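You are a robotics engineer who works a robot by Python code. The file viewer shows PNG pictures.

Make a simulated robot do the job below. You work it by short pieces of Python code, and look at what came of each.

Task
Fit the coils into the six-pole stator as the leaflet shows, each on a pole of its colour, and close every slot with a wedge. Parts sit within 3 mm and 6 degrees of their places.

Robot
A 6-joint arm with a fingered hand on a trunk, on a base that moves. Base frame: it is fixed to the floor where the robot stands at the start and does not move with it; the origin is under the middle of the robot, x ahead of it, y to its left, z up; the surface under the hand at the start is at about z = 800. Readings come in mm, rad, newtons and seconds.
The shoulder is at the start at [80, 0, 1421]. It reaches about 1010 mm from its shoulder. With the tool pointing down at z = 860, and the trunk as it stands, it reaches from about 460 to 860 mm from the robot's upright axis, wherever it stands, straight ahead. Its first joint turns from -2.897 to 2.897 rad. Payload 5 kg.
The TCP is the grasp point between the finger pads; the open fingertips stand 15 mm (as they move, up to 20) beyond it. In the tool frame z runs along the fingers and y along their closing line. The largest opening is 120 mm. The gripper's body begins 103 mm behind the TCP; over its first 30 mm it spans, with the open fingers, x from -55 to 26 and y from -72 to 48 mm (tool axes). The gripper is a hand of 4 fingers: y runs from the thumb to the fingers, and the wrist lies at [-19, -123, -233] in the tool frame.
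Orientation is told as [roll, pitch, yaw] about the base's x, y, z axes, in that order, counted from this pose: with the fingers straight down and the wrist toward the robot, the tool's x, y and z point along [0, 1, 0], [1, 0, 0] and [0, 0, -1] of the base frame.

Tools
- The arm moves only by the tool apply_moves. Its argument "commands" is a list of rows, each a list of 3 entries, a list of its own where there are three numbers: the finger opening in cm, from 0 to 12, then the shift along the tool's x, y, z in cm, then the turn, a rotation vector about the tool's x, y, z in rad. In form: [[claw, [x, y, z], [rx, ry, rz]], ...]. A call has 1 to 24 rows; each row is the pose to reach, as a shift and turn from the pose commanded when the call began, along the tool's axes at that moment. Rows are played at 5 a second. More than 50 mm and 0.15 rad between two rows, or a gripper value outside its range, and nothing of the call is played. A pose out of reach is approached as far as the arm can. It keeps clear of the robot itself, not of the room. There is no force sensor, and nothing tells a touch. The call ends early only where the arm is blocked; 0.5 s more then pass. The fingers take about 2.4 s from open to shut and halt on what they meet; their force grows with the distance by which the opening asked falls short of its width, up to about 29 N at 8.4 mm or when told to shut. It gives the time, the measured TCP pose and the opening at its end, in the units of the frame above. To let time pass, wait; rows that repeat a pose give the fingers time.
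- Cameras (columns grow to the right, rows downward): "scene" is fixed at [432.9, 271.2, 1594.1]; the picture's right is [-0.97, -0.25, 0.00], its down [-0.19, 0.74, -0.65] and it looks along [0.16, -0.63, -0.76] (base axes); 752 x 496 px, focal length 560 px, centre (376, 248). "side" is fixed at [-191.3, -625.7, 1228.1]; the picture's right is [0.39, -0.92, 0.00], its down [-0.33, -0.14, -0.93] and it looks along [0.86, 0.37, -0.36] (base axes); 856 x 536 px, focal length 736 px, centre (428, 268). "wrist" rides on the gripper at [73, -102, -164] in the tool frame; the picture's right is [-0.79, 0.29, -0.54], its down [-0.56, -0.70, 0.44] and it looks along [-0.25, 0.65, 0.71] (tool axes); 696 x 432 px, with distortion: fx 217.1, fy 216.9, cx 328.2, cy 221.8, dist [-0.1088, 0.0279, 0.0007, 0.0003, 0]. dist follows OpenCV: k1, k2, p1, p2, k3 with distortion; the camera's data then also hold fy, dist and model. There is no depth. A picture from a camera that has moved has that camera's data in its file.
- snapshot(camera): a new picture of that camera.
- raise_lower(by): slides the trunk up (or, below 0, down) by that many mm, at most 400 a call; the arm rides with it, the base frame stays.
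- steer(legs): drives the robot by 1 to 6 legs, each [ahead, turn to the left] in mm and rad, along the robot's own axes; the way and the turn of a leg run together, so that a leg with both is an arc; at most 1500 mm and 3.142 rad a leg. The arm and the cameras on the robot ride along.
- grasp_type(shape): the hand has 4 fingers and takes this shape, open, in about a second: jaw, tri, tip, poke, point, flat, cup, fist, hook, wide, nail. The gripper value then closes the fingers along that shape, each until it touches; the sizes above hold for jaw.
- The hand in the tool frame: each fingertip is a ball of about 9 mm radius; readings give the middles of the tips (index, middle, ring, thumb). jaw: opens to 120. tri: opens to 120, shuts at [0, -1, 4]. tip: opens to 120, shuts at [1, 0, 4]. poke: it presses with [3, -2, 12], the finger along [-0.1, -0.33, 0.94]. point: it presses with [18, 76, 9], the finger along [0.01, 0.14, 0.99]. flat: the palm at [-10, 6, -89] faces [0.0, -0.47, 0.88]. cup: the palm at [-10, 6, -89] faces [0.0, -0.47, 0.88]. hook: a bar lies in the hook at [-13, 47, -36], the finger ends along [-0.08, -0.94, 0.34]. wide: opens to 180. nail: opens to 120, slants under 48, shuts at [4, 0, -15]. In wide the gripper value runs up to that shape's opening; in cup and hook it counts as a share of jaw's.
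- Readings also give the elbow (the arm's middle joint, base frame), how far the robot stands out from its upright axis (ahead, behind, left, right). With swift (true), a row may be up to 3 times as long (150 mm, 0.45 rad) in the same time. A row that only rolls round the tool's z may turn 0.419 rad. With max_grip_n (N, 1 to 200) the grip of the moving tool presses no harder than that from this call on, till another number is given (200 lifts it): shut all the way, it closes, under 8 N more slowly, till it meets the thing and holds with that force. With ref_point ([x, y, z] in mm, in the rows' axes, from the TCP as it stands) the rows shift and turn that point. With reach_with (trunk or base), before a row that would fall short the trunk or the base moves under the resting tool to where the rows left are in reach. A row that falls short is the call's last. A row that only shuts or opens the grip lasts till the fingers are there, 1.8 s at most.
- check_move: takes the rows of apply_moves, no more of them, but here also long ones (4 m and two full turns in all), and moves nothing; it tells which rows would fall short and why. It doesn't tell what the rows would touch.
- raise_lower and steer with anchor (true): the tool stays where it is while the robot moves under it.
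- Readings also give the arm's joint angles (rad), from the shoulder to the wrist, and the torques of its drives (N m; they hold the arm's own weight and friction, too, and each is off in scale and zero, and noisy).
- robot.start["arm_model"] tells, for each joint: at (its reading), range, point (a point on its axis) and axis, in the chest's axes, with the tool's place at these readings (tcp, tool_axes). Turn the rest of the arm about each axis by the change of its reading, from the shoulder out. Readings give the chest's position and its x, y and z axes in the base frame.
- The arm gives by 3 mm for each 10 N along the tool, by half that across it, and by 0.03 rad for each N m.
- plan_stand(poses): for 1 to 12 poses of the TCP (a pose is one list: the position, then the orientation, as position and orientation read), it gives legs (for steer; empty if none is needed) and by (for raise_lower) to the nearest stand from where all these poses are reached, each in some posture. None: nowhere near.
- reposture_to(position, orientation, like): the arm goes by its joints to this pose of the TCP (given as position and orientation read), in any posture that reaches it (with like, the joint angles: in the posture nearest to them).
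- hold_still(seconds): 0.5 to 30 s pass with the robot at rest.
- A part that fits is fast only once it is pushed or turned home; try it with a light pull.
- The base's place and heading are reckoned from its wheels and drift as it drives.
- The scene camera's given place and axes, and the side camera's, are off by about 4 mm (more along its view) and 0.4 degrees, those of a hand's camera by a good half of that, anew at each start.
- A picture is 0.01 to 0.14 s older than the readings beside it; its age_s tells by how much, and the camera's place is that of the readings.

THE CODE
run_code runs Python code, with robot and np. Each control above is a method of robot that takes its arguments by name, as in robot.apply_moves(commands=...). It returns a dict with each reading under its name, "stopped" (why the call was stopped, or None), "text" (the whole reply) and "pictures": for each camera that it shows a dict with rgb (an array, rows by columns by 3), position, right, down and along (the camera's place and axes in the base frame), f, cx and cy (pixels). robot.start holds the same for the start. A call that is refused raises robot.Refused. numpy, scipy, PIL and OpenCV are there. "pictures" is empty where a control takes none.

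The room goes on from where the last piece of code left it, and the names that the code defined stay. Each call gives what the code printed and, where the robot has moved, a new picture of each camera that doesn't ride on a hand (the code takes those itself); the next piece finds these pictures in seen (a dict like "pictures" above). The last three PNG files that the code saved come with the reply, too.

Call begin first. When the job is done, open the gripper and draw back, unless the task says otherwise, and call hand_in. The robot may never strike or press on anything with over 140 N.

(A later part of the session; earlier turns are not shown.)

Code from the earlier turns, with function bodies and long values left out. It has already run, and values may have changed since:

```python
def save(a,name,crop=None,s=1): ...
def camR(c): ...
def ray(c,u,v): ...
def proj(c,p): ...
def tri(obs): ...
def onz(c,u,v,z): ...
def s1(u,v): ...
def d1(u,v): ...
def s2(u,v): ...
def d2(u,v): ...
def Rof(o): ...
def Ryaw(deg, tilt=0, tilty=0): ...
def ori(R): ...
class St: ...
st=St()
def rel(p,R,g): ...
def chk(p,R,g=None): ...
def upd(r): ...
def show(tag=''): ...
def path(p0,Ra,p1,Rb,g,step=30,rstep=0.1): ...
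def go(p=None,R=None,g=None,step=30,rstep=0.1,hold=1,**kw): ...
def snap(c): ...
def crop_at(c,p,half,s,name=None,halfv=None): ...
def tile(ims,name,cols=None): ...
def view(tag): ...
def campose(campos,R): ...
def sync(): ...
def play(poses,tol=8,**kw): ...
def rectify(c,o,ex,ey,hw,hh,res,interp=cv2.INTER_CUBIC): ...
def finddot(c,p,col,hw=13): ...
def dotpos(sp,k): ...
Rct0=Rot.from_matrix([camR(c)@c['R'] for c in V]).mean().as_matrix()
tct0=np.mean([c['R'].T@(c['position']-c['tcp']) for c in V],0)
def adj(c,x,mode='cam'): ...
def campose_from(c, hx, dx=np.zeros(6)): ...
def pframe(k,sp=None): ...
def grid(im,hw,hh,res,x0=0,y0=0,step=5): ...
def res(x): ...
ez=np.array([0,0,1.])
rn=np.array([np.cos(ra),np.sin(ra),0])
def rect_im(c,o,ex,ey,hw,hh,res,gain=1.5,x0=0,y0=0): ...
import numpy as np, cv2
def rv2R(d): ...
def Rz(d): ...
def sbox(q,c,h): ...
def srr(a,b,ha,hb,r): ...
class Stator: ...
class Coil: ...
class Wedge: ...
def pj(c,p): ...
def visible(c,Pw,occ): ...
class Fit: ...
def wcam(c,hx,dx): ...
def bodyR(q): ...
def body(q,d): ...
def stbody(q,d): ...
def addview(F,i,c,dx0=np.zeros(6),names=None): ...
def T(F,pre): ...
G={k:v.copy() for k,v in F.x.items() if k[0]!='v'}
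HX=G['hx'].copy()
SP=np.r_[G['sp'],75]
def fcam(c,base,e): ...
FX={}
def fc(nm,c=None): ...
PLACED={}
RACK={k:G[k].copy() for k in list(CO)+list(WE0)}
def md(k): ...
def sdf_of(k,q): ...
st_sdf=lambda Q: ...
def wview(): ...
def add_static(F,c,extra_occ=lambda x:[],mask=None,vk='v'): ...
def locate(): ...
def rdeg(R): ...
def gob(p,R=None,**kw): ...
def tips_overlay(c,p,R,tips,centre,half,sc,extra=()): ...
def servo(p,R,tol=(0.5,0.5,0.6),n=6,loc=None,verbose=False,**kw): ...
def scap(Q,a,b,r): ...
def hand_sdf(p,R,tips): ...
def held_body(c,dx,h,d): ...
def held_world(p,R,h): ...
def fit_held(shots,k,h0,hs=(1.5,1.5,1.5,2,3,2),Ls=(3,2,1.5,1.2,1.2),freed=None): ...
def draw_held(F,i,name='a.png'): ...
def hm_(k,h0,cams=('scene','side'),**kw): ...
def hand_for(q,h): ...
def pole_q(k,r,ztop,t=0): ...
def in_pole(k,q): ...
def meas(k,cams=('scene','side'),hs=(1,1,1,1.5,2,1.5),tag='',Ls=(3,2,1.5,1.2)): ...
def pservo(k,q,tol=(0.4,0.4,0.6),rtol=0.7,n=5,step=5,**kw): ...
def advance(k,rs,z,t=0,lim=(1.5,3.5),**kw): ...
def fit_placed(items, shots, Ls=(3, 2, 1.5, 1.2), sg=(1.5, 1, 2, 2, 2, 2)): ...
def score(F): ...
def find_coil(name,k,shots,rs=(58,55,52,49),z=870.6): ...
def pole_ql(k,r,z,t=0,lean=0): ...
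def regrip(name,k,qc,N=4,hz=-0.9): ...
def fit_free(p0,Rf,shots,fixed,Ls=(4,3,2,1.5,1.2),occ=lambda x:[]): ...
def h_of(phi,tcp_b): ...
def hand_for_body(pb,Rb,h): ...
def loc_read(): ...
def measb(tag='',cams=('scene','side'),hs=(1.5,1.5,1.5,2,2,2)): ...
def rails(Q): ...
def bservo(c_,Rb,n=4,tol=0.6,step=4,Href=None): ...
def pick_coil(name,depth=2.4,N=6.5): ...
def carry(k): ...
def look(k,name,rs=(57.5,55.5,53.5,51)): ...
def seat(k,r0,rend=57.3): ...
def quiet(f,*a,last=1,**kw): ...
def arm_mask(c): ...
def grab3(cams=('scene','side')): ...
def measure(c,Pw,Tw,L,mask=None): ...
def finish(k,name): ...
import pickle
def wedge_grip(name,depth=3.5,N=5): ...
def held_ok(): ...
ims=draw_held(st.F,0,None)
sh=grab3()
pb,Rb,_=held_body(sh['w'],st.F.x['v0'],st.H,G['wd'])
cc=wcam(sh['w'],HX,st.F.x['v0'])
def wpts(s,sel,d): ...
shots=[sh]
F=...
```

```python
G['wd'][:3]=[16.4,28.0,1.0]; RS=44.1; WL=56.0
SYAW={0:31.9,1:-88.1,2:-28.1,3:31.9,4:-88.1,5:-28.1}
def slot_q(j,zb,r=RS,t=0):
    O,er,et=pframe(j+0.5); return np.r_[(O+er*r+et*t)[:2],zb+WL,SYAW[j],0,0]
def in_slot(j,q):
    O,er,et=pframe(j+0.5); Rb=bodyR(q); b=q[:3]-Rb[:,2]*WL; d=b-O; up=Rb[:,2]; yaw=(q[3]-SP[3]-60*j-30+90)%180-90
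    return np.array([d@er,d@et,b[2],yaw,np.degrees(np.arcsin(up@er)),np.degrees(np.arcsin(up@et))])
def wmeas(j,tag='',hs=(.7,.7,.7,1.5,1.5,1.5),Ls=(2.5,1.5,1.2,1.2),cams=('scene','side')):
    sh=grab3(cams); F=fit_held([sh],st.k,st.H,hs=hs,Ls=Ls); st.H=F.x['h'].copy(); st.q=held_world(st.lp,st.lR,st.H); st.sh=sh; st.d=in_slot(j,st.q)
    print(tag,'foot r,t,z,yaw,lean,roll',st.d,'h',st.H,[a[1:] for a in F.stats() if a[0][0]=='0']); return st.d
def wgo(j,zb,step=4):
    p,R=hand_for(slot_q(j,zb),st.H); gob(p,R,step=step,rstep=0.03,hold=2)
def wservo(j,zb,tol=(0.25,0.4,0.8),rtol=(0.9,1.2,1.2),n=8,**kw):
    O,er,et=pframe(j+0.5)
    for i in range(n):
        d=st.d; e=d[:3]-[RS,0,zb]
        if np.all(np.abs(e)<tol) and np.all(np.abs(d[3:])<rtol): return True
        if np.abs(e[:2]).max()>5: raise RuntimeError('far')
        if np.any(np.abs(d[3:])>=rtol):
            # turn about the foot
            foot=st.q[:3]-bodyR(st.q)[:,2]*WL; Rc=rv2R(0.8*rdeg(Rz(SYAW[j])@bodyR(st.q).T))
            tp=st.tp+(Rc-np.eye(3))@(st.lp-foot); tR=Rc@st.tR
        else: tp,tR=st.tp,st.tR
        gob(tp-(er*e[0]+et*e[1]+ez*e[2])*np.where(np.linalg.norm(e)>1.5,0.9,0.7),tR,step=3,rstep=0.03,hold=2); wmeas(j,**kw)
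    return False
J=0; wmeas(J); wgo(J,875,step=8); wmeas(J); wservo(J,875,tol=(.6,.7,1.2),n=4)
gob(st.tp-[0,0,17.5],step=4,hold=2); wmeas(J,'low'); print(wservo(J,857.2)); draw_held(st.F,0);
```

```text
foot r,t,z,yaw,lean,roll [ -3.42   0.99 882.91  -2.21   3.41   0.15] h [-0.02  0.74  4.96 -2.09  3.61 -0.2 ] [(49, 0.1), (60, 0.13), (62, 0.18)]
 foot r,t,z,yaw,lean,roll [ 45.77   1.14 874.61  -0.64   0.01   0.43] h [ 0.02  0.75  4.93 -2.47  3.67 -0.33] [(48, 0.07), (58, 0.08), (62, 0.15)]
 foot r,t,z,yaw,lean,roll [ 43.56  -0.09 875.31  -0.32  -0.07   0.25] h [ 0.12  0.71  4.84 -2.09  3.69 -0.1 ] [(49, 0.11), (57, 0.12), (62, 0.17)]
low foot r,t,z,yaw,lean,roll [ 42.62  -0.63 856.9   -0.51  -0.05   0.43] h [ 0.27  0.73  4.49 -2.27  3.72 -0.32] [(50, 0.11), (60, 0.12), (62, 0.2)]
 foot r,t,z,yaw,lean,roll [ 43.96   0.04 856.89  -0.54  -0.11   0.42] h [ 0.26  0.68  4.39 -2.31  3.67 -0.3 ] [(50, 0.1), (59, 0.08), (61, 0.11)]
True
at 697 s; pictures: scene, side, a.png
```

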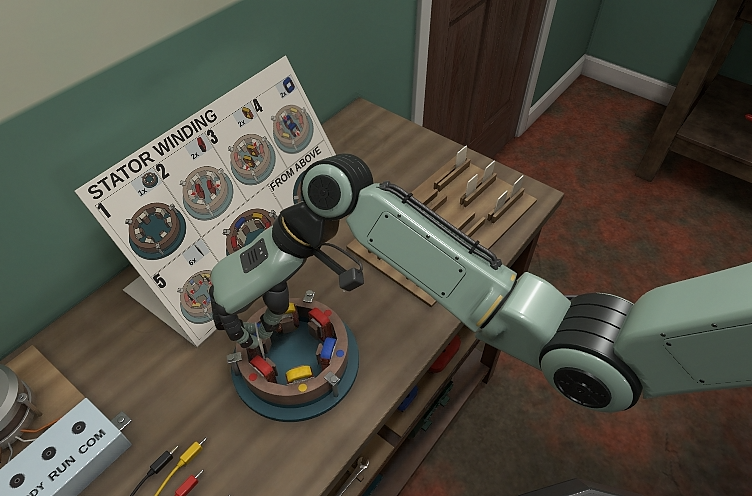

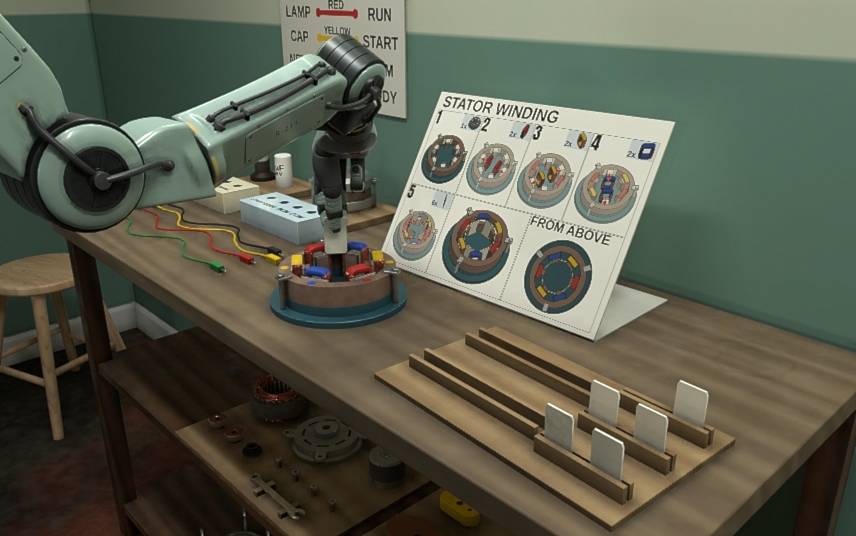

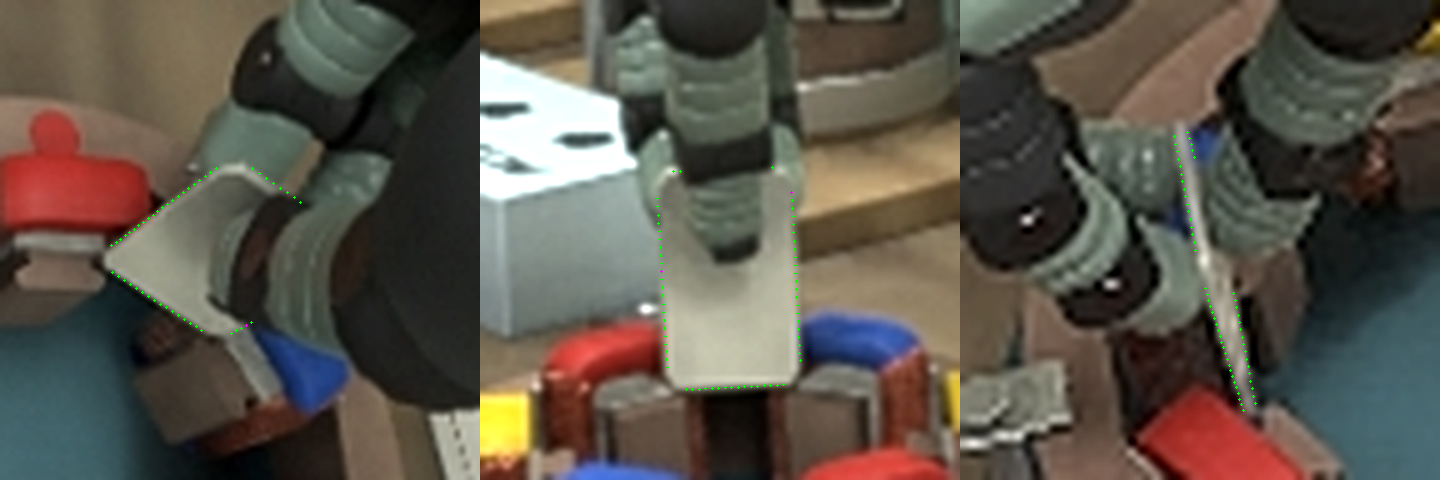

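```python
def wdown(j,zs,**kw):
    O,er,et=pframe(j+0.5); Href=st.H.copy()
    for z in zs:
        d=st.d; e=d[:3]-[RS,0,z]; gain=0.6 if d[2]>852 else 0.3
        gob(st.tp-(er*np.clip(e[0],-.6,.6)+et*np.clip(e[1],-.6,.6))*gain-ez*e[2],step=1.5 if z>848 else 3,hold=2); wmeas(j,'z%g'%z,**kw)
        dh=st.H-Href
        if dh[2]>1.1 or abs(dh[4])>2.5 or st.d[2]>z+1.5: print('caught?',dh); return False
    return True
ok=wdown(J,[855.5,854,852.5,851,849,846,842,838,834]); draw_held(st.F,0);
```

```text
z855.5 foot r,t,z,yaw,lean,roll [ 43.88  -0.03 855.83  -0.8   -0.18   0.13] h [ 0.15  0.56  4.49 -2.57  3.6  -0.03] [(49, 0.1), (59, 0.09), (63, 0.17)]
z854 foot r,t,z,yaw,lean,roll [ 44.87  -0.51 853.87  -0.37  -0.04   0.3 ] h [ 0.26  0.64  4.47 -2.14  3.75 -0.16] [(50, 0.13), (59, 0.12), (62, 0.17)]
z852.5 foot r,t,z,yaw,lean,roll [ 43.95  -0.1  852.51  -0.37  -0.03  -0.02] h [ 0.31  0.48  4.38 -2.14  3.76  0.16] [(49, 0.11), (60, 0.11), (61, 0.15)]
z851 foot r,t,z,yaw,lean,roll [ 44.26   0.01 850.52  -0.33   0.08   0.85] h [ 0.3   0.63  4.33 -2.09  3.85 -0.7 ] [(49, 0.12), (57, 0.1), (61, 0.12)]
z849 foot r,t,z,yaw,lean,roll [ 44.07  -0.63 849.42  -0.28   1.37   0.81] h [ 0.42  0.44  4.48 -2.02  5.17 -0.67] [(49, 0.15), (59, 0.12), (60, 0.2)]
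z846 foot r,t,z,yaw,lean,roll [ 44.06  -0.77 846.81  -0.32   0.91   1.01] h [ 0.37  0.48  4.48 -2.07  4.69 -0.88] [(45, 0.1), (56, 0.14), (58, 0.17)]
z842 foot r,t,z,yaw,lean,roll [ 43.84  -0.68 841.58  -0.5   -0.56   1.16] h [ 0.2   0.52  4.5  -2.25  3.21 -1.03] [(42, 0.1), (53, 0.11), (50, 0.16)]
z838 foot r,t,z,yaw,lean,roll [ 44.09  -1.01 838.01  -0.8    0.15   1.16] h [ 0.13  0.52  4.49 -2.57  3.78 -1.1 ] [(40, 0.08), (49, 0.09), (50, 0.18)]
z834 foot r,t,z,yaw,lean,roll [ 43.75   0.19 833.28  -0.36  -0.01   0.56] h [ 0.13  0.33  4.52 -2.13  3.66 -0.5 ] [(36, 0.08), (45, 0.09), (44, 0.15)]
at 706 s; pictures: scene, side, a.png
```

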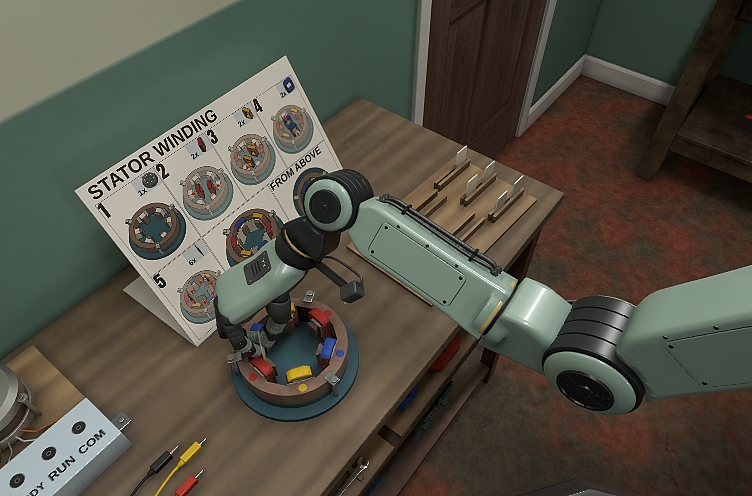

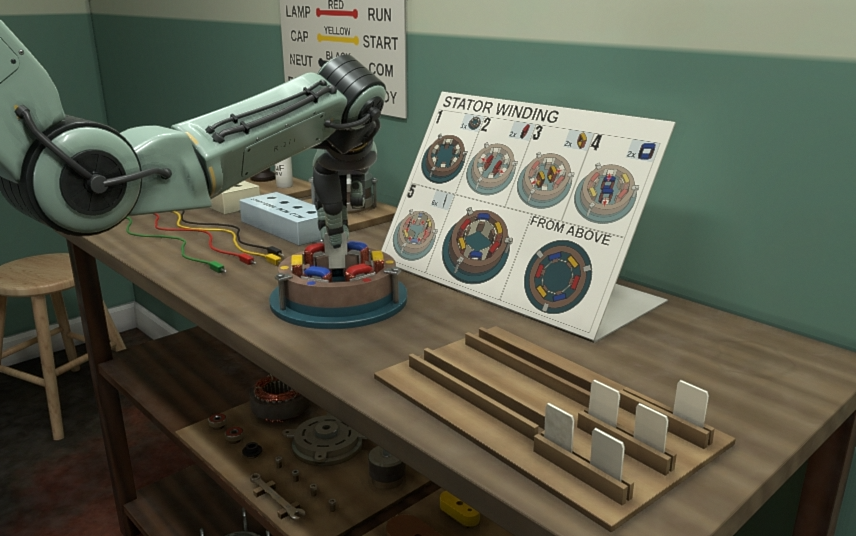

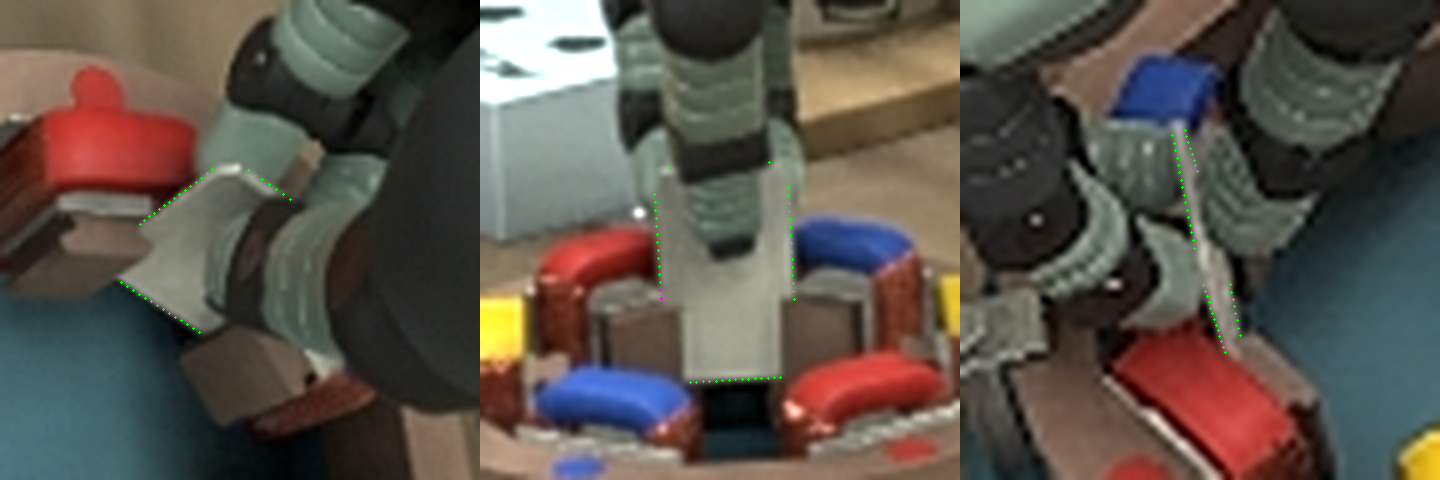

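```python
def wlook(j,name,zs=(810,815,821,827,833)):
    shots=[]
    gob(st.tp+[0,0,30],step=8,hold=1); gob([668,-113,918],hold=2); shots.append(grab3())
    best=None
    for zb in zs:
        F=fit_placed({name:slot_q(j,zb)},shots,sg=(.7,.7,2,1,1.5,1)); s_=score(F)
        if best is None or s_>best[0]: best=(s_,F)
    F=best[1]; st.F=F; PLACED[name]=F.x[name].copy(); print(name,'score %.2f'%best[0],in_slot(j,F.x[name])); draw_held(F,0); return in_slot(j,F.x[name])
go(g=1.2,hold=4); wlook(J,'w1')
```

```text
w1 score 0.90 [ 43.69  -0.18 810.37  -0.13   0.49  -0.05]
at 710 s; pictures: scene, side, a.png
```

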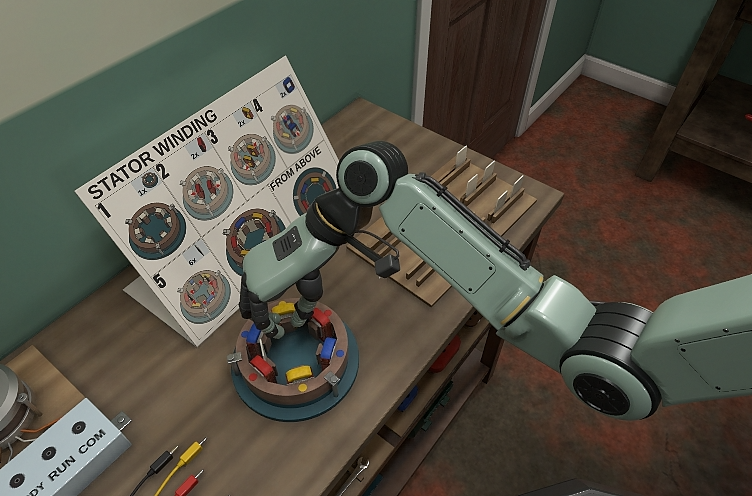

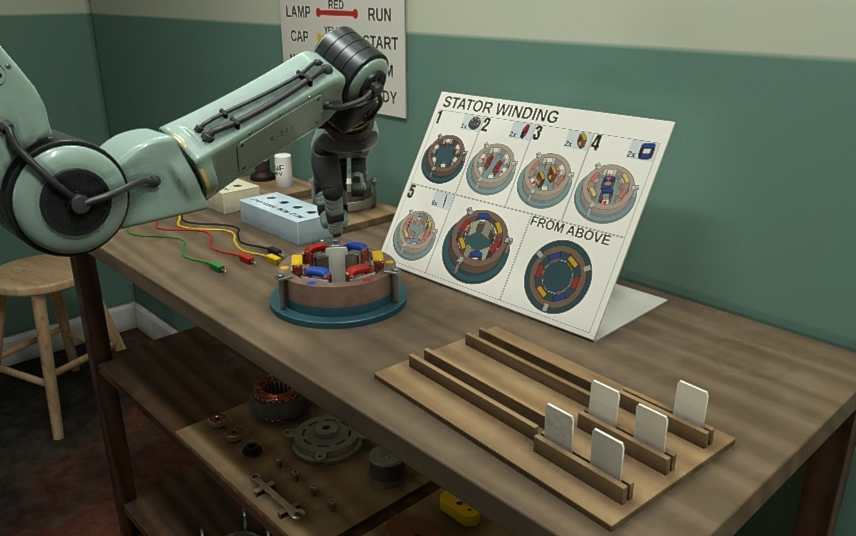

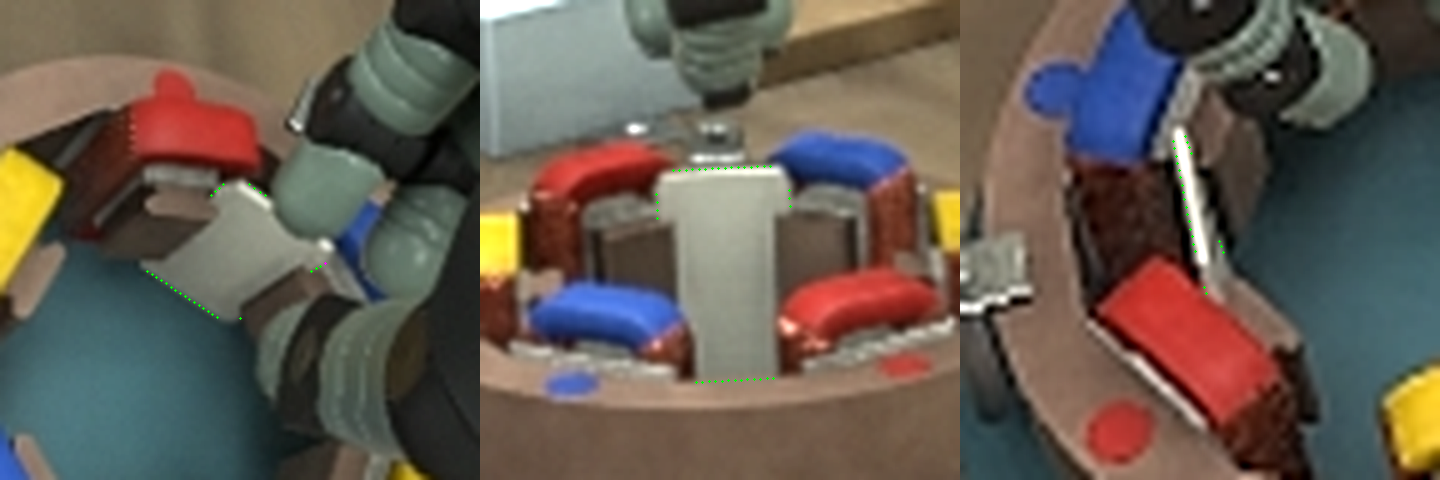

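```python
def wfetch(name,j):
    wedge_grip(name); 
    gob(st.pg+[0,0,22],step=3,hold=3); held_ok(); st.H=hm_(name,st.H,hs=(1,1,1,2,5,2),Ls=(5,3,2,1.5,1.2))
    gob(st.pg+[0,0,72],step=8,hold=2); held_ok(); st.H=hm_(name,st.H)
    y0=-27.1; p0=st.tp.copy(); p1=np.array([668,-113,935.])
    for f in (0.33,0.67,1):
        gob(p0+(p1-p0)*f,Ryaw(y0+(np.clip(SYAW[j],-45,0)-y0)*f),step=12,rstep=0.04); held_ok()
    gob(p1,hold=2); wmeas(j,'over',Ls=(4,2.5,1.5,1.2),hs=(1,1,1,2,2,2))
    gob(p1,Ryaw(SYAW[j]),rstep=0.05,hold=2); held_ok(); wmeas(j,'turned',Ls=(3,2,1.5,1.2))
def wline(j):
    wgo(j,876,step=8); wmeas(j); wservo(j,875,tol=(.6,.7,1.5),n=5)
    gob(st.tp-[0,0,st.d[2]-858],step=4,hold=2); wmeas(j,'low'); return wservo(j,857.2)
J=5; quiet(wfetch,'w2',J,last=6); ok=wline(J); print(ok); draw_held(st.F,0);
```

```text
[[10.9, 8.2, 5.3], [-11.2, 7.5, 5.0], [-33.8, -7.2, -75.4], [0.3, -10.5, 2.5]]
t 722.6 open 0.0 h [ 0.7  -0.06  2.99 -0.19  2.03 -1.01] world [ 490.76 -614.42  869.36  -27.19    1.9    -0.77] [(27, 0.11), (39, 0.16), (36, 0.11)]
t 724.5 open 0.0 h [ 1.02 -0.16  2.49 -0.99  1.98 -1.01] world [ 490.8  -614.27  885.26  -27.96    1.9    -0.78] [(43, 0.08), (57, 0.11), (57, 0.11)]
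t 726.8 open 0.0 h [ 0.66  0.01  4.36 -1.72  4.73 -0.28] world [ 490.67 -613.68  937.45  -28.68    4.62   -0.06] [(48, 0.09), (61, 0.23), (58, 0.13)]
over foot r,t,z,yaw,lean,roll [ -5.32   2.38 882.3   -1.02   4.29  -0.91] h [-0.23 -0.35  5.19 -1.11  4.47  0.8 ] [(48, 0.1), (6, 0.05), (55, 0.21)]
turned foot r,t,z,yaw,lean,roll [ -5.26   2.18 882.27  -1.24   4.22  -0.82] h [-0.31 -0.32  5.22 -1.31  4.35  0.69] [(47, 0.08), (7, 0.04), (54, 0.12)]
 foot r,t,z,yaw,lean,roll [ 43.82  -0.49 874.95  -0.23   0.55  -0.3 ] h [ 0.01 -0.36  5.39 -1.16  4.82  0.78] [(50, 0.12), (0, None), (60, 0.06)]
low foot r,t,z,yaw,lean,roll [ 42.28  -1.77 858.1   -2.19   1.27   2.87] h [ 0.15  0.17  5.14 -2.97  5.54 -2.57] [(50, 0.12), (2, 0.5), (58, 0.12)]
 foot r,t,z,yaw,lean,roll [ 45.     0.9  857.42   1.67  -0.39  -1.14] h [ 0.07  0.12  5.11 -1.06  4.94 -0.51] [(49, 0.11), (0, None), (60, 0.13)]
 foot r,t,z,yaw,lean,roll [ 44.43   0.72 858.27   0.07  -0.1   -0.47] h [ 0.01  0.05  5.29 -1.34  4.98 -0.32] [(48, 0.16), (0, None), (58, 0.09)]
 foot r,t,z,yaw,lean,roll [ 44.02   0.41 856.43   0.04  -0.15  -0.8 ] h [-0.04 -0.09  5.29 -1.38  4.91  0.01] [(48, 0.11), (0, None), (57, 0.07)]
 foot r,t,z,yaw,lean,roll [ 44.27   0.71 856.55   0.27  -0.19  -0.77] h [-0.07 -0.02  5.32 -1.16  4.89 -0.  ] [(49, 0.09), (0, None), (58, 0.09)]
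 foot r,t,z,yaw,lean,roll [ 43.62  -0.05 857.39   0.02  -0.09  -0.79] h [-0.   -0.03  5.32 -1.4   4.98 -0.01] [(48, 0.11), (0, None), (58, 0.08)]
 foot r,t,z,yaw,lean,roll [ 43.67   0.01 857.24  -0.09  -0.21  -0.85] h [-0.06 -0.07  5.2  -1.52  4.86  0.04] [(50, 0.12), (0, None), (58, 0.07)]
 foot r,t,z,yaw,lean,roll [ 44.45  -0.98 856.22  -0.27  -0.16  -0.66] h [ 0.04 -0.11  5.19 -1.71  4.92 -0.17] [(47, 0.1), (0, None), (57, 0.1)]
 foot r,t,z,yaw,lean,roll [ 43.74   0.06 857.19   0.07  -0.2   -0.89] h [-0.07 -0.08  5.33 -1.37  4.88  0.09] [(49, 0.1), (0, None), (57, 0.08)]
False
at 748 s; pictures: scene, side, a.png
```

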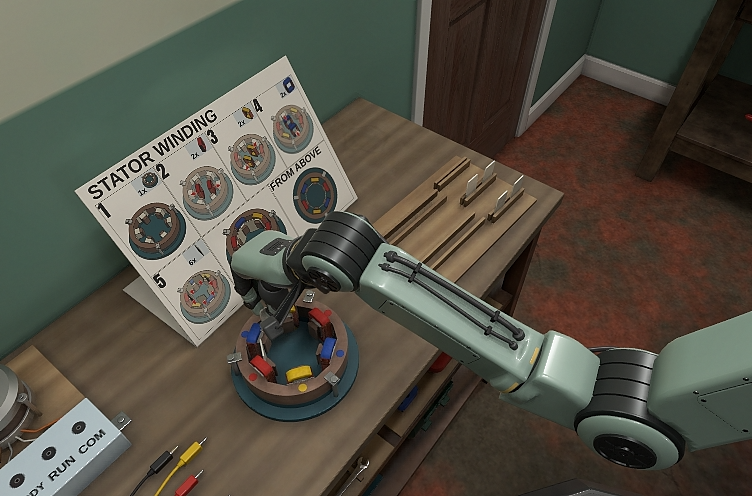

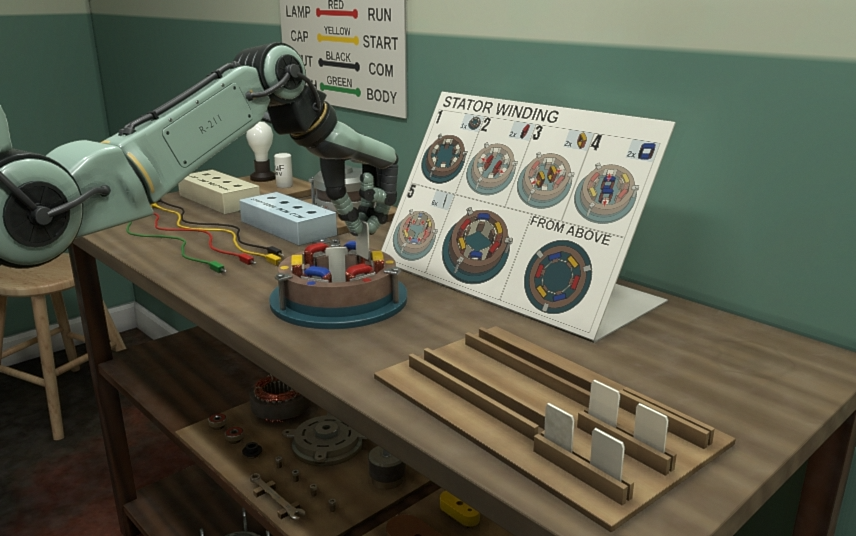

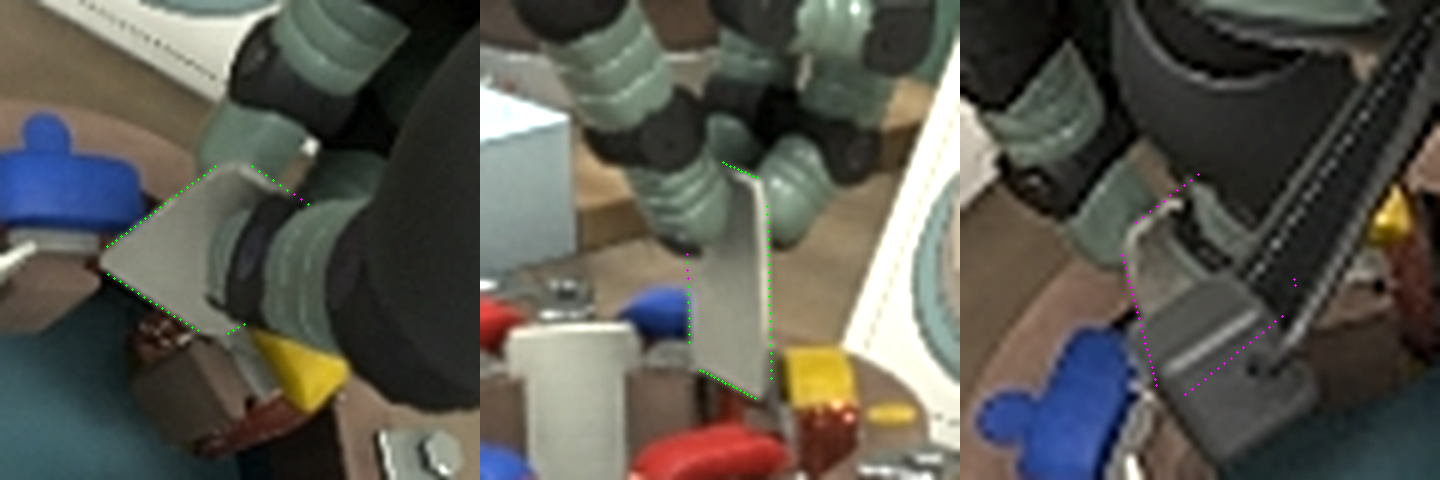

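```python
RS=44.0
def wfinish(j,name,zend=833.5):
    ok=wdown(j,[855.5,854,852.5,851,849,846,842,838,zend])
    if ok: go(g=1.2,hold=4); wlook(j,name)
    else: draw_held(st.F,0)
    return ok
ok=wfinish(J,'w2')
```

```text
z855.5 foot r,t,z,yaw,lean,roll [ 44.32   0.18 856.91   0.19  -0.16  -0.52] h [ 0.05  0.08  5.22 -1.25  4.94 -0.26] [(50, 0.1), (0, None), (58, 0.09)]
z854 foot r,t,z,yaw,lean,roll [ 44.91  -0.28 854.06  -1.66  -0.21  -0.54] h [ 0.17  0.08  5.43 -3.09  4.89 -0.42] [(49, 0.12), (0, None), (60, 0.08)]
z852.5 foot r,t,z,yaw,lean,roll [ 44.71  -1.14 852.28  -2.16  -0.39   0.69] h [ 0.13  0.27  5.58 -3.54  4.64 -1.66] [(49, 0.13), (0, None), (59, 0.09)]
z851 foot r,t,z,yaw,lean,roll [ 44.71  -1.61 852.15  -2.43  -0.89   1.65] h [ 0.01  0.29  5.98 -3.77  4.16 -2.67] [(48, 0.1), (0, None), (58, 0.11)]
z849 foot r,t,z,yaw,lean,roll [ 44.76  -1.7  852.12  -2.44  -1.09   2.11] h [ 0.01  0.19  6.84 -3.81  4.16 -3.07] [(46, 0.09), (0, None), (57, 0.12)]
caught? [ 0.08  0.27  1.51 -2.44 -0.73 -3.16]
at 752 s; pictures: scene, side, a.png
```

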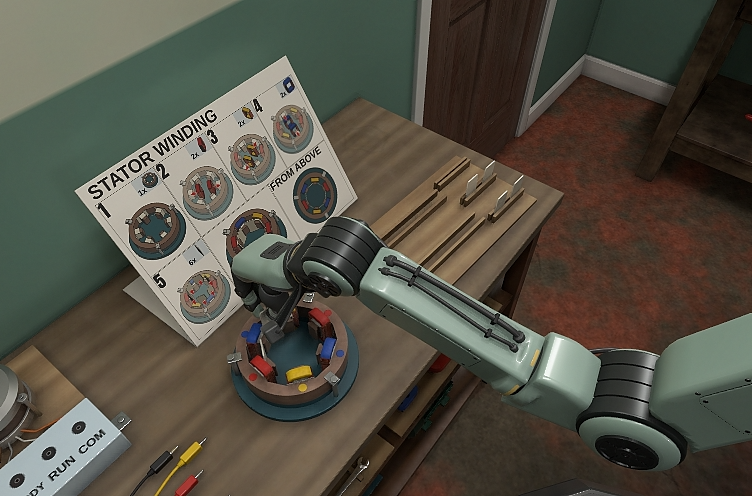

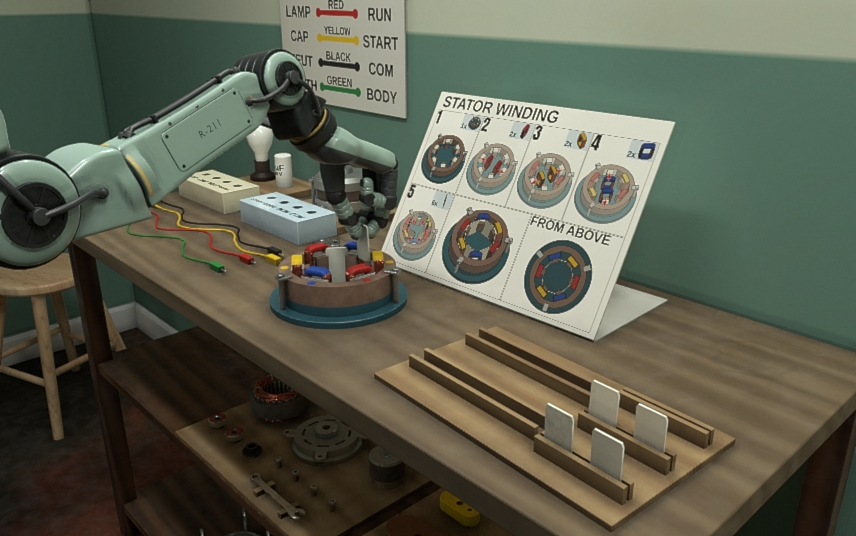

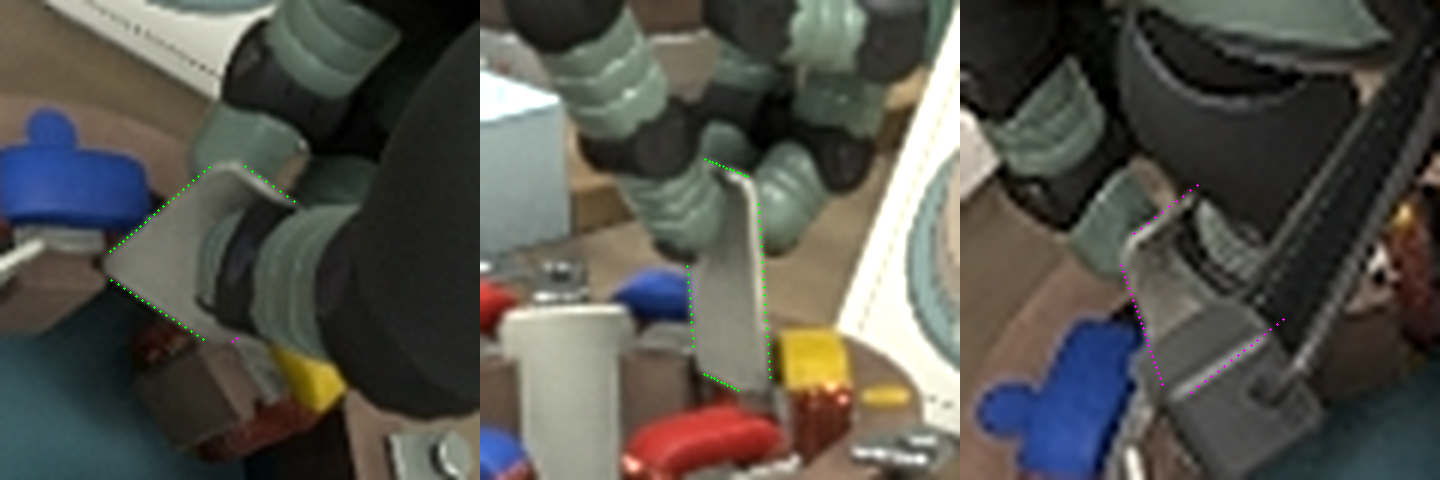

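```python
O,er,et=pframe(J+0.5)
gob(st.tp+[0,0,2.6],step=1,hold=2); wmeas(J,'unload')
def wnudge(j,r,z,n=4,tolr=0.3):
    O,er,et=pframe(j+0.5)
    for i in range(n):
        d=st.d; e=d[:3]-[r,0,z]
        if abs(e[0])<tolr and abs(e[1])<0.5 and abs(e[2])<0.6 and abs(d[3])<1.1 and abs(d[5])<1.3: return True
        tp,tR=st.tp,st.tR
        if np.any(np.abs(d[3:])>=[1.0,1.5,1.2]):
            foot=st.q[:3]-bodyR(st.q)[:,2]*WL; Rc=rv2R(0.7*rdeg(Rz(SYAW[j])@bodyR(st.q).T)); tp=st.tp+(Rc-np.eye(3))@(st.lp-foot); tR=Rc@st.tR
        gob(tp-(er*e[0]+et*e[1]+ez*e[2])*0.65,tR,step=2,rstep=0.02,hold=2); wmeas(j,'nudge')
    return False
print(wnudge(J,43.7,853.8,n=5))
```

```text
unload foot r,t,z,yaw,lean,roll [ 44.69  -1.83 852.21  -2.48  -0.78   2.15] h [-0.01  0.3   6.49 -3.81  4.32 -3.2 ] [(46, 0.1), (0, None), (58, 0.1)]
nudge foot r,t,z,yaw,lean,roll [ 44.78  -1.62 852.18  -1.03  -2.02   2.57] h [-0.28  0.62  6.29 -4.37  2.25 -4.76] [(46, 0.15), (0, None), (54, 0.09)]
nudge foot r,t,z,yaw,lean,roll [ 44.2   -1.55 852.38   0.45  -1.45   1.3 ] h [-0.58  0.81  5.51 -3.19  1.66 -5.72] [(43, 0.1), (12, 0.1), (56, 0.12)]
nudge foot r,t,z,yaw,lean,roll [ 43.32  -0.23 853.18   1.78   0.8   -0.2 ] h [ 0.06  0.8   5.12 -1.95  3.06 -5.11] [(44, 0.1), (29, 0.06), (56, 0.12)]
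nudge foot r,t,z,yaw,lean,roll [ 43.28   0.15 853.05   0.31   0.62  -0.24] h [ 0.11  0.59  5.25 -1.86  3.2  -4.62] [(42, 0.14), (12, 0.13), (59, 0.14)]
nudge foot r,t,z,yaw,lean,roll [ 43.99   1.17 853.84   0.14   0.59  -0.53] h [ 0.07  0.46  5.2  -2.07  3.09 -4.36] [(42, 0.1), (8, 0.18), (60, 0.09)]
False
at 758 s; pictures: scene, side
```

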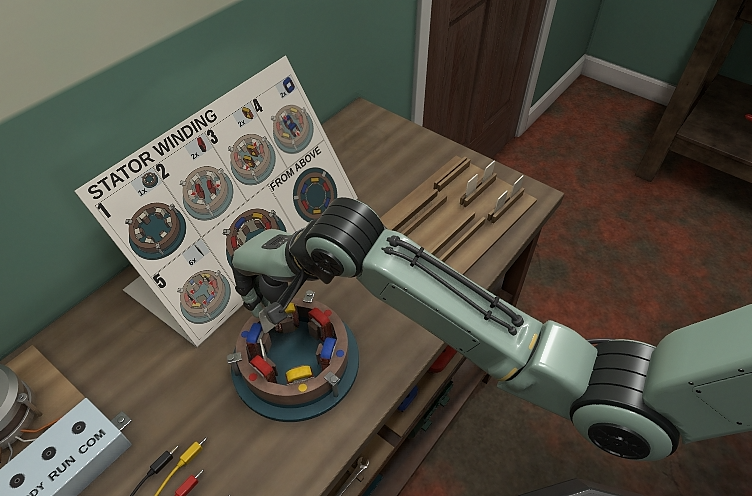

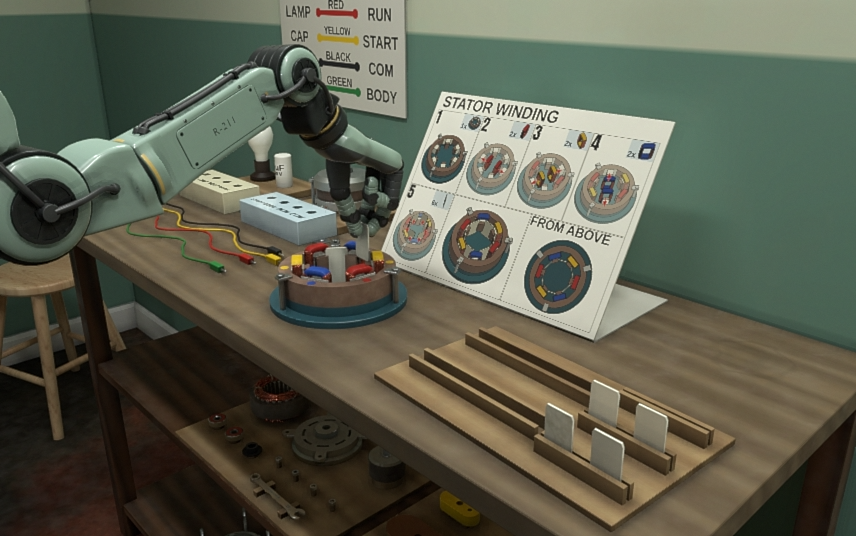

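```python
RS=43.85
def wfinish(j,name,zend=833.5,zs=(855.5,854,852.5,851,849,846,842,838)):
    ok=wdown(j,list(zs)+[zend])
    if ok: go(g=1.2,hold=4); wlook(j,name)
    else: draw_held(st.F,0)
    return ok
ok=wfinish(J,'w2',834.5,(853,851.5,850,848,845,842,838))
```

```text
z853 foot r,t,z,yaw,lean,roll [ 43.92  -0.47 852.89   1.03   0.55  -0.19] h [ 0.04  0.74  5.35 -1.17  3.14 -4.66] [(43, 0.14), (11, 0.18), (59, 0.12)]
z851.5 foot r,t,z,yaw,lean,roll [ 43.92   0.21 851.02   0.65   0.7    0.15] h [ 0.03  1.    5.36 -1.52  3.27 -5.02] [(43, 0.15), (10, 0.17), (58, 0.1)]
z850 foot r,t,z,yaw,lean,roll [ 43.54  -0.01 849.68  -0.15   0.48   1.  ] h [ 0.08  0.99  5.22 -2.29  2.96 -5.92] [(41, 0.1), (8, 0.32), (59, 0.09)]
z848 foot r,t,z,yaw,lean,roll [ 43.41  -0.35 848.61  -0.01   0.74   1.34] h [ 0.11  1.08  5.33 -2.15  3.25 -6.25] [(42, 0.14), (4, 0.24), (57, 0.09)]
z845 foot r,t,z,yaw,lean,roll [ 43.68  -0.17 845.19   0.79   2.24   2.25] h [ 0.24  1.13  5.38 -1.35  4.86 -7.  ] [(40, 0.09), (3, 0.05), (47, 0.09)]
z842 foot r,t,z,yaw,lean,roll [ 43.64  -0.53 841.58   0.37   1.41   1.68] h [ 0.18  1.1   5.26 -1.78  3.97 -6.59] [(40, 0.1), (3, 0.04), (40, 0.07)]
z838 foot r,t,z,yaw,lean,roll [ 43.54  -0.79 839.35   0.08   0.96   2.51] h [ 0.19  1.08  5.17 -2.05  3.49 -7.4 ] [(36, 0.08), (0, None), (37, 0.13)]
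z834.5 foot r,t,z,yaw,lean,roll [ 43.56  -0.79 833.44   0.7    1.18   2.11] h [ 0.1   0.89  5.34 -1.43  3.79 -6.97] [(35, 0.07), (0, None), (31, 0.09)]
w2 score 0.70 [ 44.03  -0.6  810.98   0.47   0.01   0.01]
at 769 s; pictures: scene, side, a.png
```

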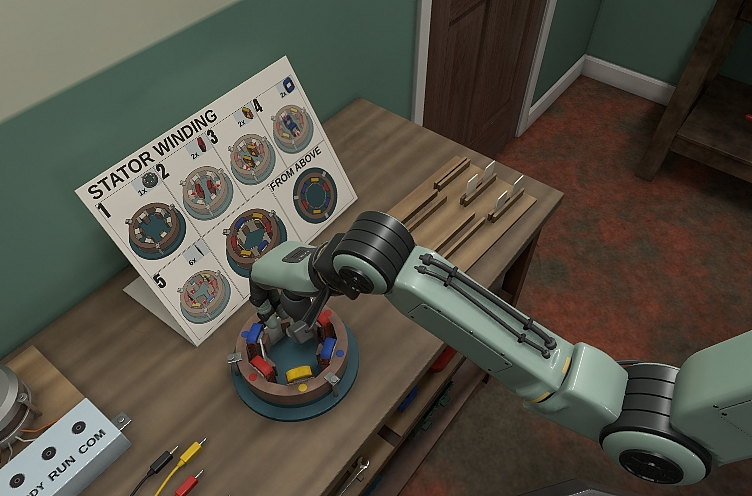

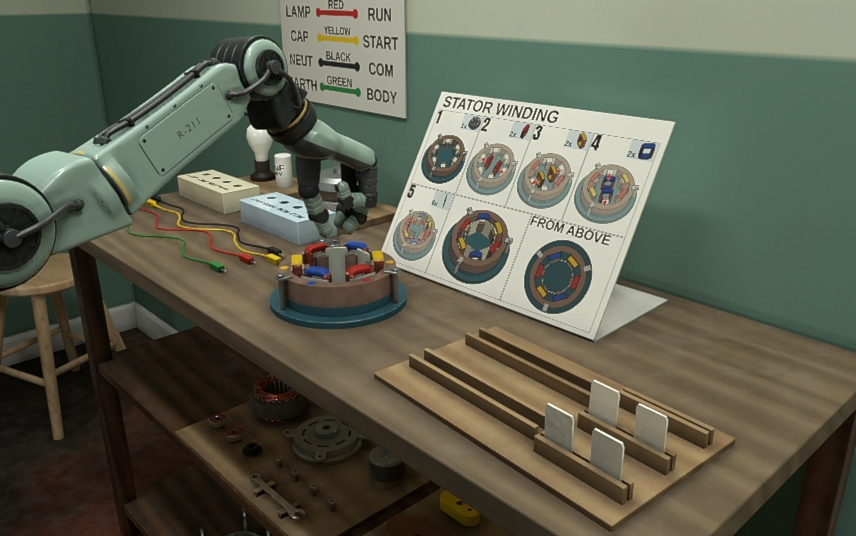

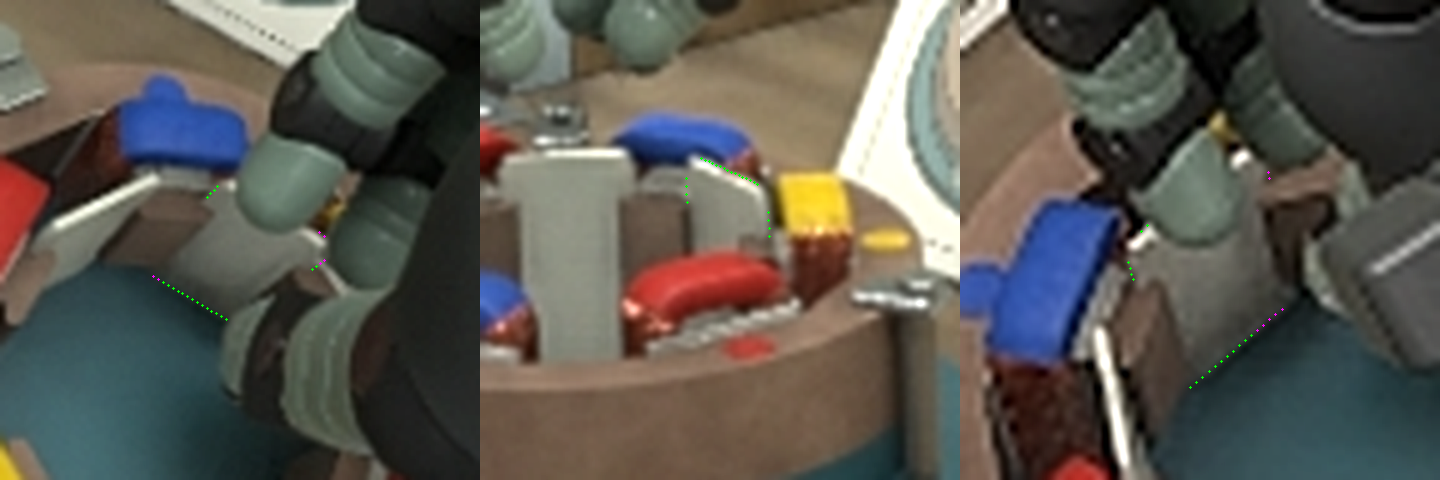

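```python
RS=43.9
def wline(j):
    wgo(j,876,step=8); wmeas(j); wservo(j,875,tol=(.6,.7,1.5),n=5)
    gob(st.tp-[0,0,st.d[2]-858],step=4,hold=2); wmeas(j,'low'); return wservo(j,856.6,tol=(.35,.55,.9),n=10)
def wenter(j):
    if not wdown(j,[855.2,853.9]): return False
    d=st.d
    if d[2]>854.6:
        if not wdown(j,[853.8]): return False
        d=st.d
    if d[0]+abs(d[3])*0.28>44.6 or abs(d[1])>0.9: wnudge(j,43.75,853.8,n=4,tolr=0.4)
    return True
J=1; quiet(wfetch,'w3',J,last=4); ok=quiet(wline,J,last=4); print(ok,st.r['joint angles']); draw_held(st.F,0);
```

```text
t 785.0 open 0.0 h [ 0.71 -0.34  3.68  4.08  5.43  0.51] world [ 459.23 -536.61  886.7   -23.18    5.02    0.46] [(48, 0.1), (60, 0.12), (60, 0.31)]
t 786.9 open 0.0 h [ 0.94 -0.22  3.21  4.26  5.73  0.36] world [ 459.16 -536.62  938.91  -22.96    5.43    0.25] [(47, 0.1), (58, 0.18), (59, 0.08)]
over foot r,t,z,yaw,lean,roll [  3.81   3.34 883.82  46.53  -4.84  -3.23] h [ 0.22 -0.17  4.33  3.55  5.71  0.99] [(46, 0.07), (47, 0.06), (62, 0.08)]
turned foot r,t,z,yaw,lean,roll [  6.08  -1.31 883.55   3.24  -5.26   0.95] h [-0.26  0.02  4.72  3.2   5.34  0.91] [(48, 0.09), (0, None), (64, 0.15)]
 foot r,t,z,yaw,lean,roll [ 44.29   0.43 857.04  -0.01   0.95  -0.45] h [-2.43  1.11  4.85  3.82  1.8  -0.22] [(43, 0.11), (0, None), (54, 0.13)]
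 foot r,t,z,yaw,lean,roll [ 43.28   0.02 856.54  -0.23   0.76  -0.34] h [-2.26  1.    4.72  3.57  1.98 -0.13] [(43, 0.09), (0, None), (55, 0.15)]
 foot r,t,z,yaw,lean,roll [ 43.47   0.72 855.26   0.28   0.44  -1.23] h [-2.04  1.06  4.41  4.12  2.29 -0.98] [(43, 0.17), (0, None), (57, 0.11)]
 foot r,t,z,yaw,lean,roll [ 43.56   0.29 856.27   0.55   0.28  -0.25] h [-2.17  1.16  4.43  4.34  2.23 -0.98] [(42, 0.13), (0, None), (57, 0.14)]
True [-0.108, 0.508, 0.0, 1.326, -0.716, -1.85, 1.518]
at 813 s; pictures: scene, side, a.png
```

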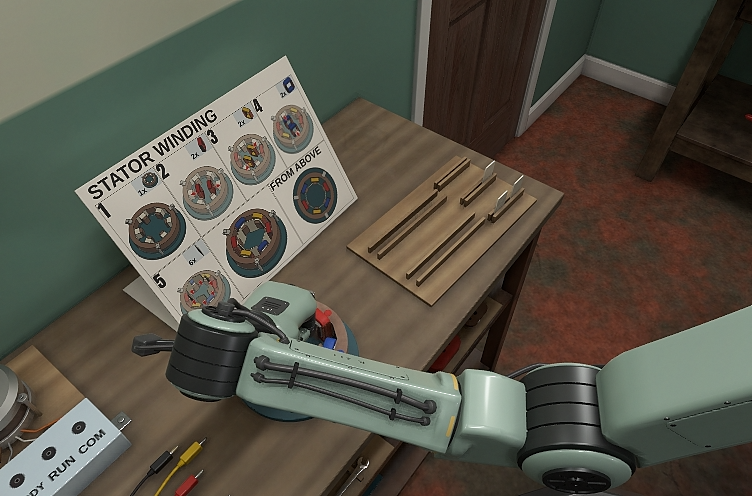

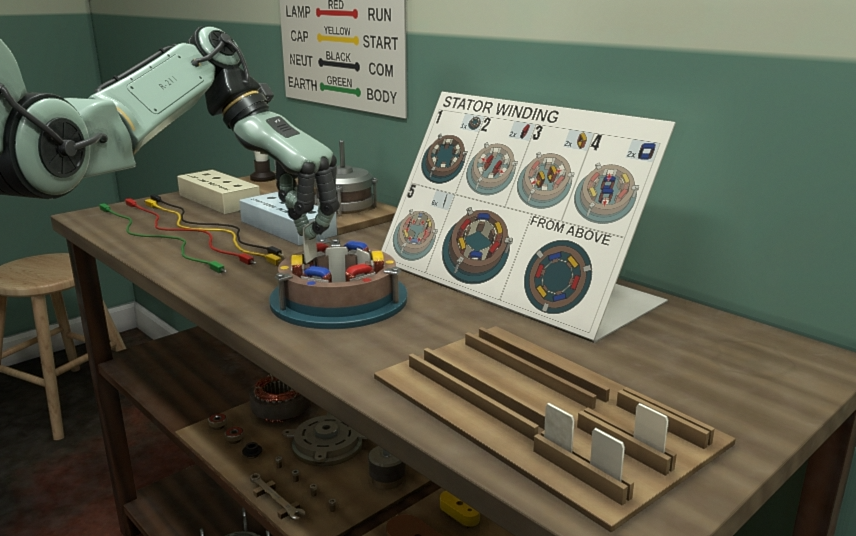

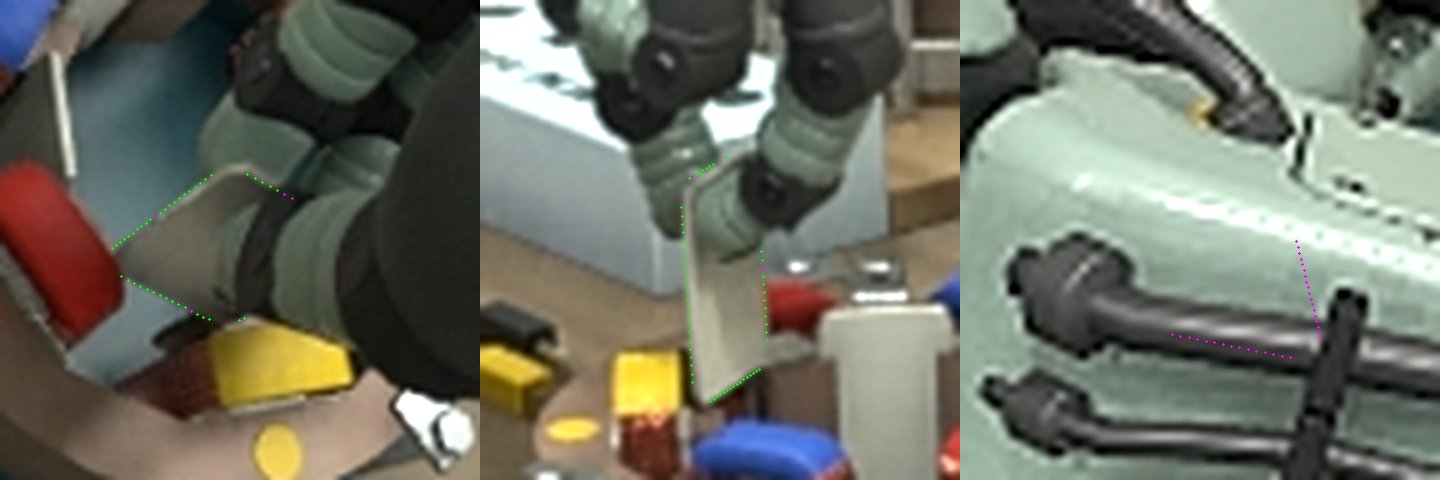

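```python
print(st.r['fingertips']); ims=[]
for h0 in (st.H,np.array([-0.26,0.02,4.72,3.2,5.34,0.91]),np.array([-1,0.5,4.7,3.5,4,0])):
    F=fit_held([st.sh],'w3',h0,hs=(.7,.7,.7,1.5,1.5,1.5),Ls=(2,1.5,1.2,1.2)); q=held_world(st.lp,st.lR,F.x['h']); print(round(score(F),2),F.x['h'],in_slot(J,q),F.x['v0'],F.stats())
    if len(ims)<4: ims+=[F.draw([t for t in F.terms if t['name']==n],q[:3]-[0,0,28],hf,s_) for n,hf,s_ in (('0_wrist',28,12),('0_side',28,12))]
tile(ims,'a.png',2)
```

```text
[[12.9, 6.8, 5.2], [-10.9, 9.0, 4.4], [-33.2, -6.2, -76.4], [0.9, -10.2, 3.2]]
0.56 [-2.2   1.18  4.45  4.38  2.21 -0.99] [ 43.56   0.29 856.28   0.59   0.31  -0.27] [-1.17 -0.22  0.11  0.02  0.   -0.05] [('w_st', 118, 0.12), ('0_wrist', 42, 0.13), ('0_scene', 0, None), ('0_side', 56, 0.14)]
0.53 [-0.4   0.03  4.6   3.51  4.01  0.36] [ 43.61   0.22 856.45  -0.22  -1.48   1.14] [-1.2  -0.2   0.04 -0.01 -0.01 -0.05] [('w_st', 118, 0.12), ('0_wrist', 43, 0.15), ('0_scene', 0, None), ('0_side', 55, 0.16)]
0.54 [-1.38  0.62  4.56  3.85  3.03 -0.27] [ 43.59   0.19 856.4    0.09  -0.51   0.48] [-1.18 -0.21  0.08  0.   -0.   -0.05] [('w_st', 118, 0.11), ('0_wrist', 43, 0.14), ('0_scene', 0, None), ('0_side', 58, 0.14)]
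at 813 s; pictures: a.png
```

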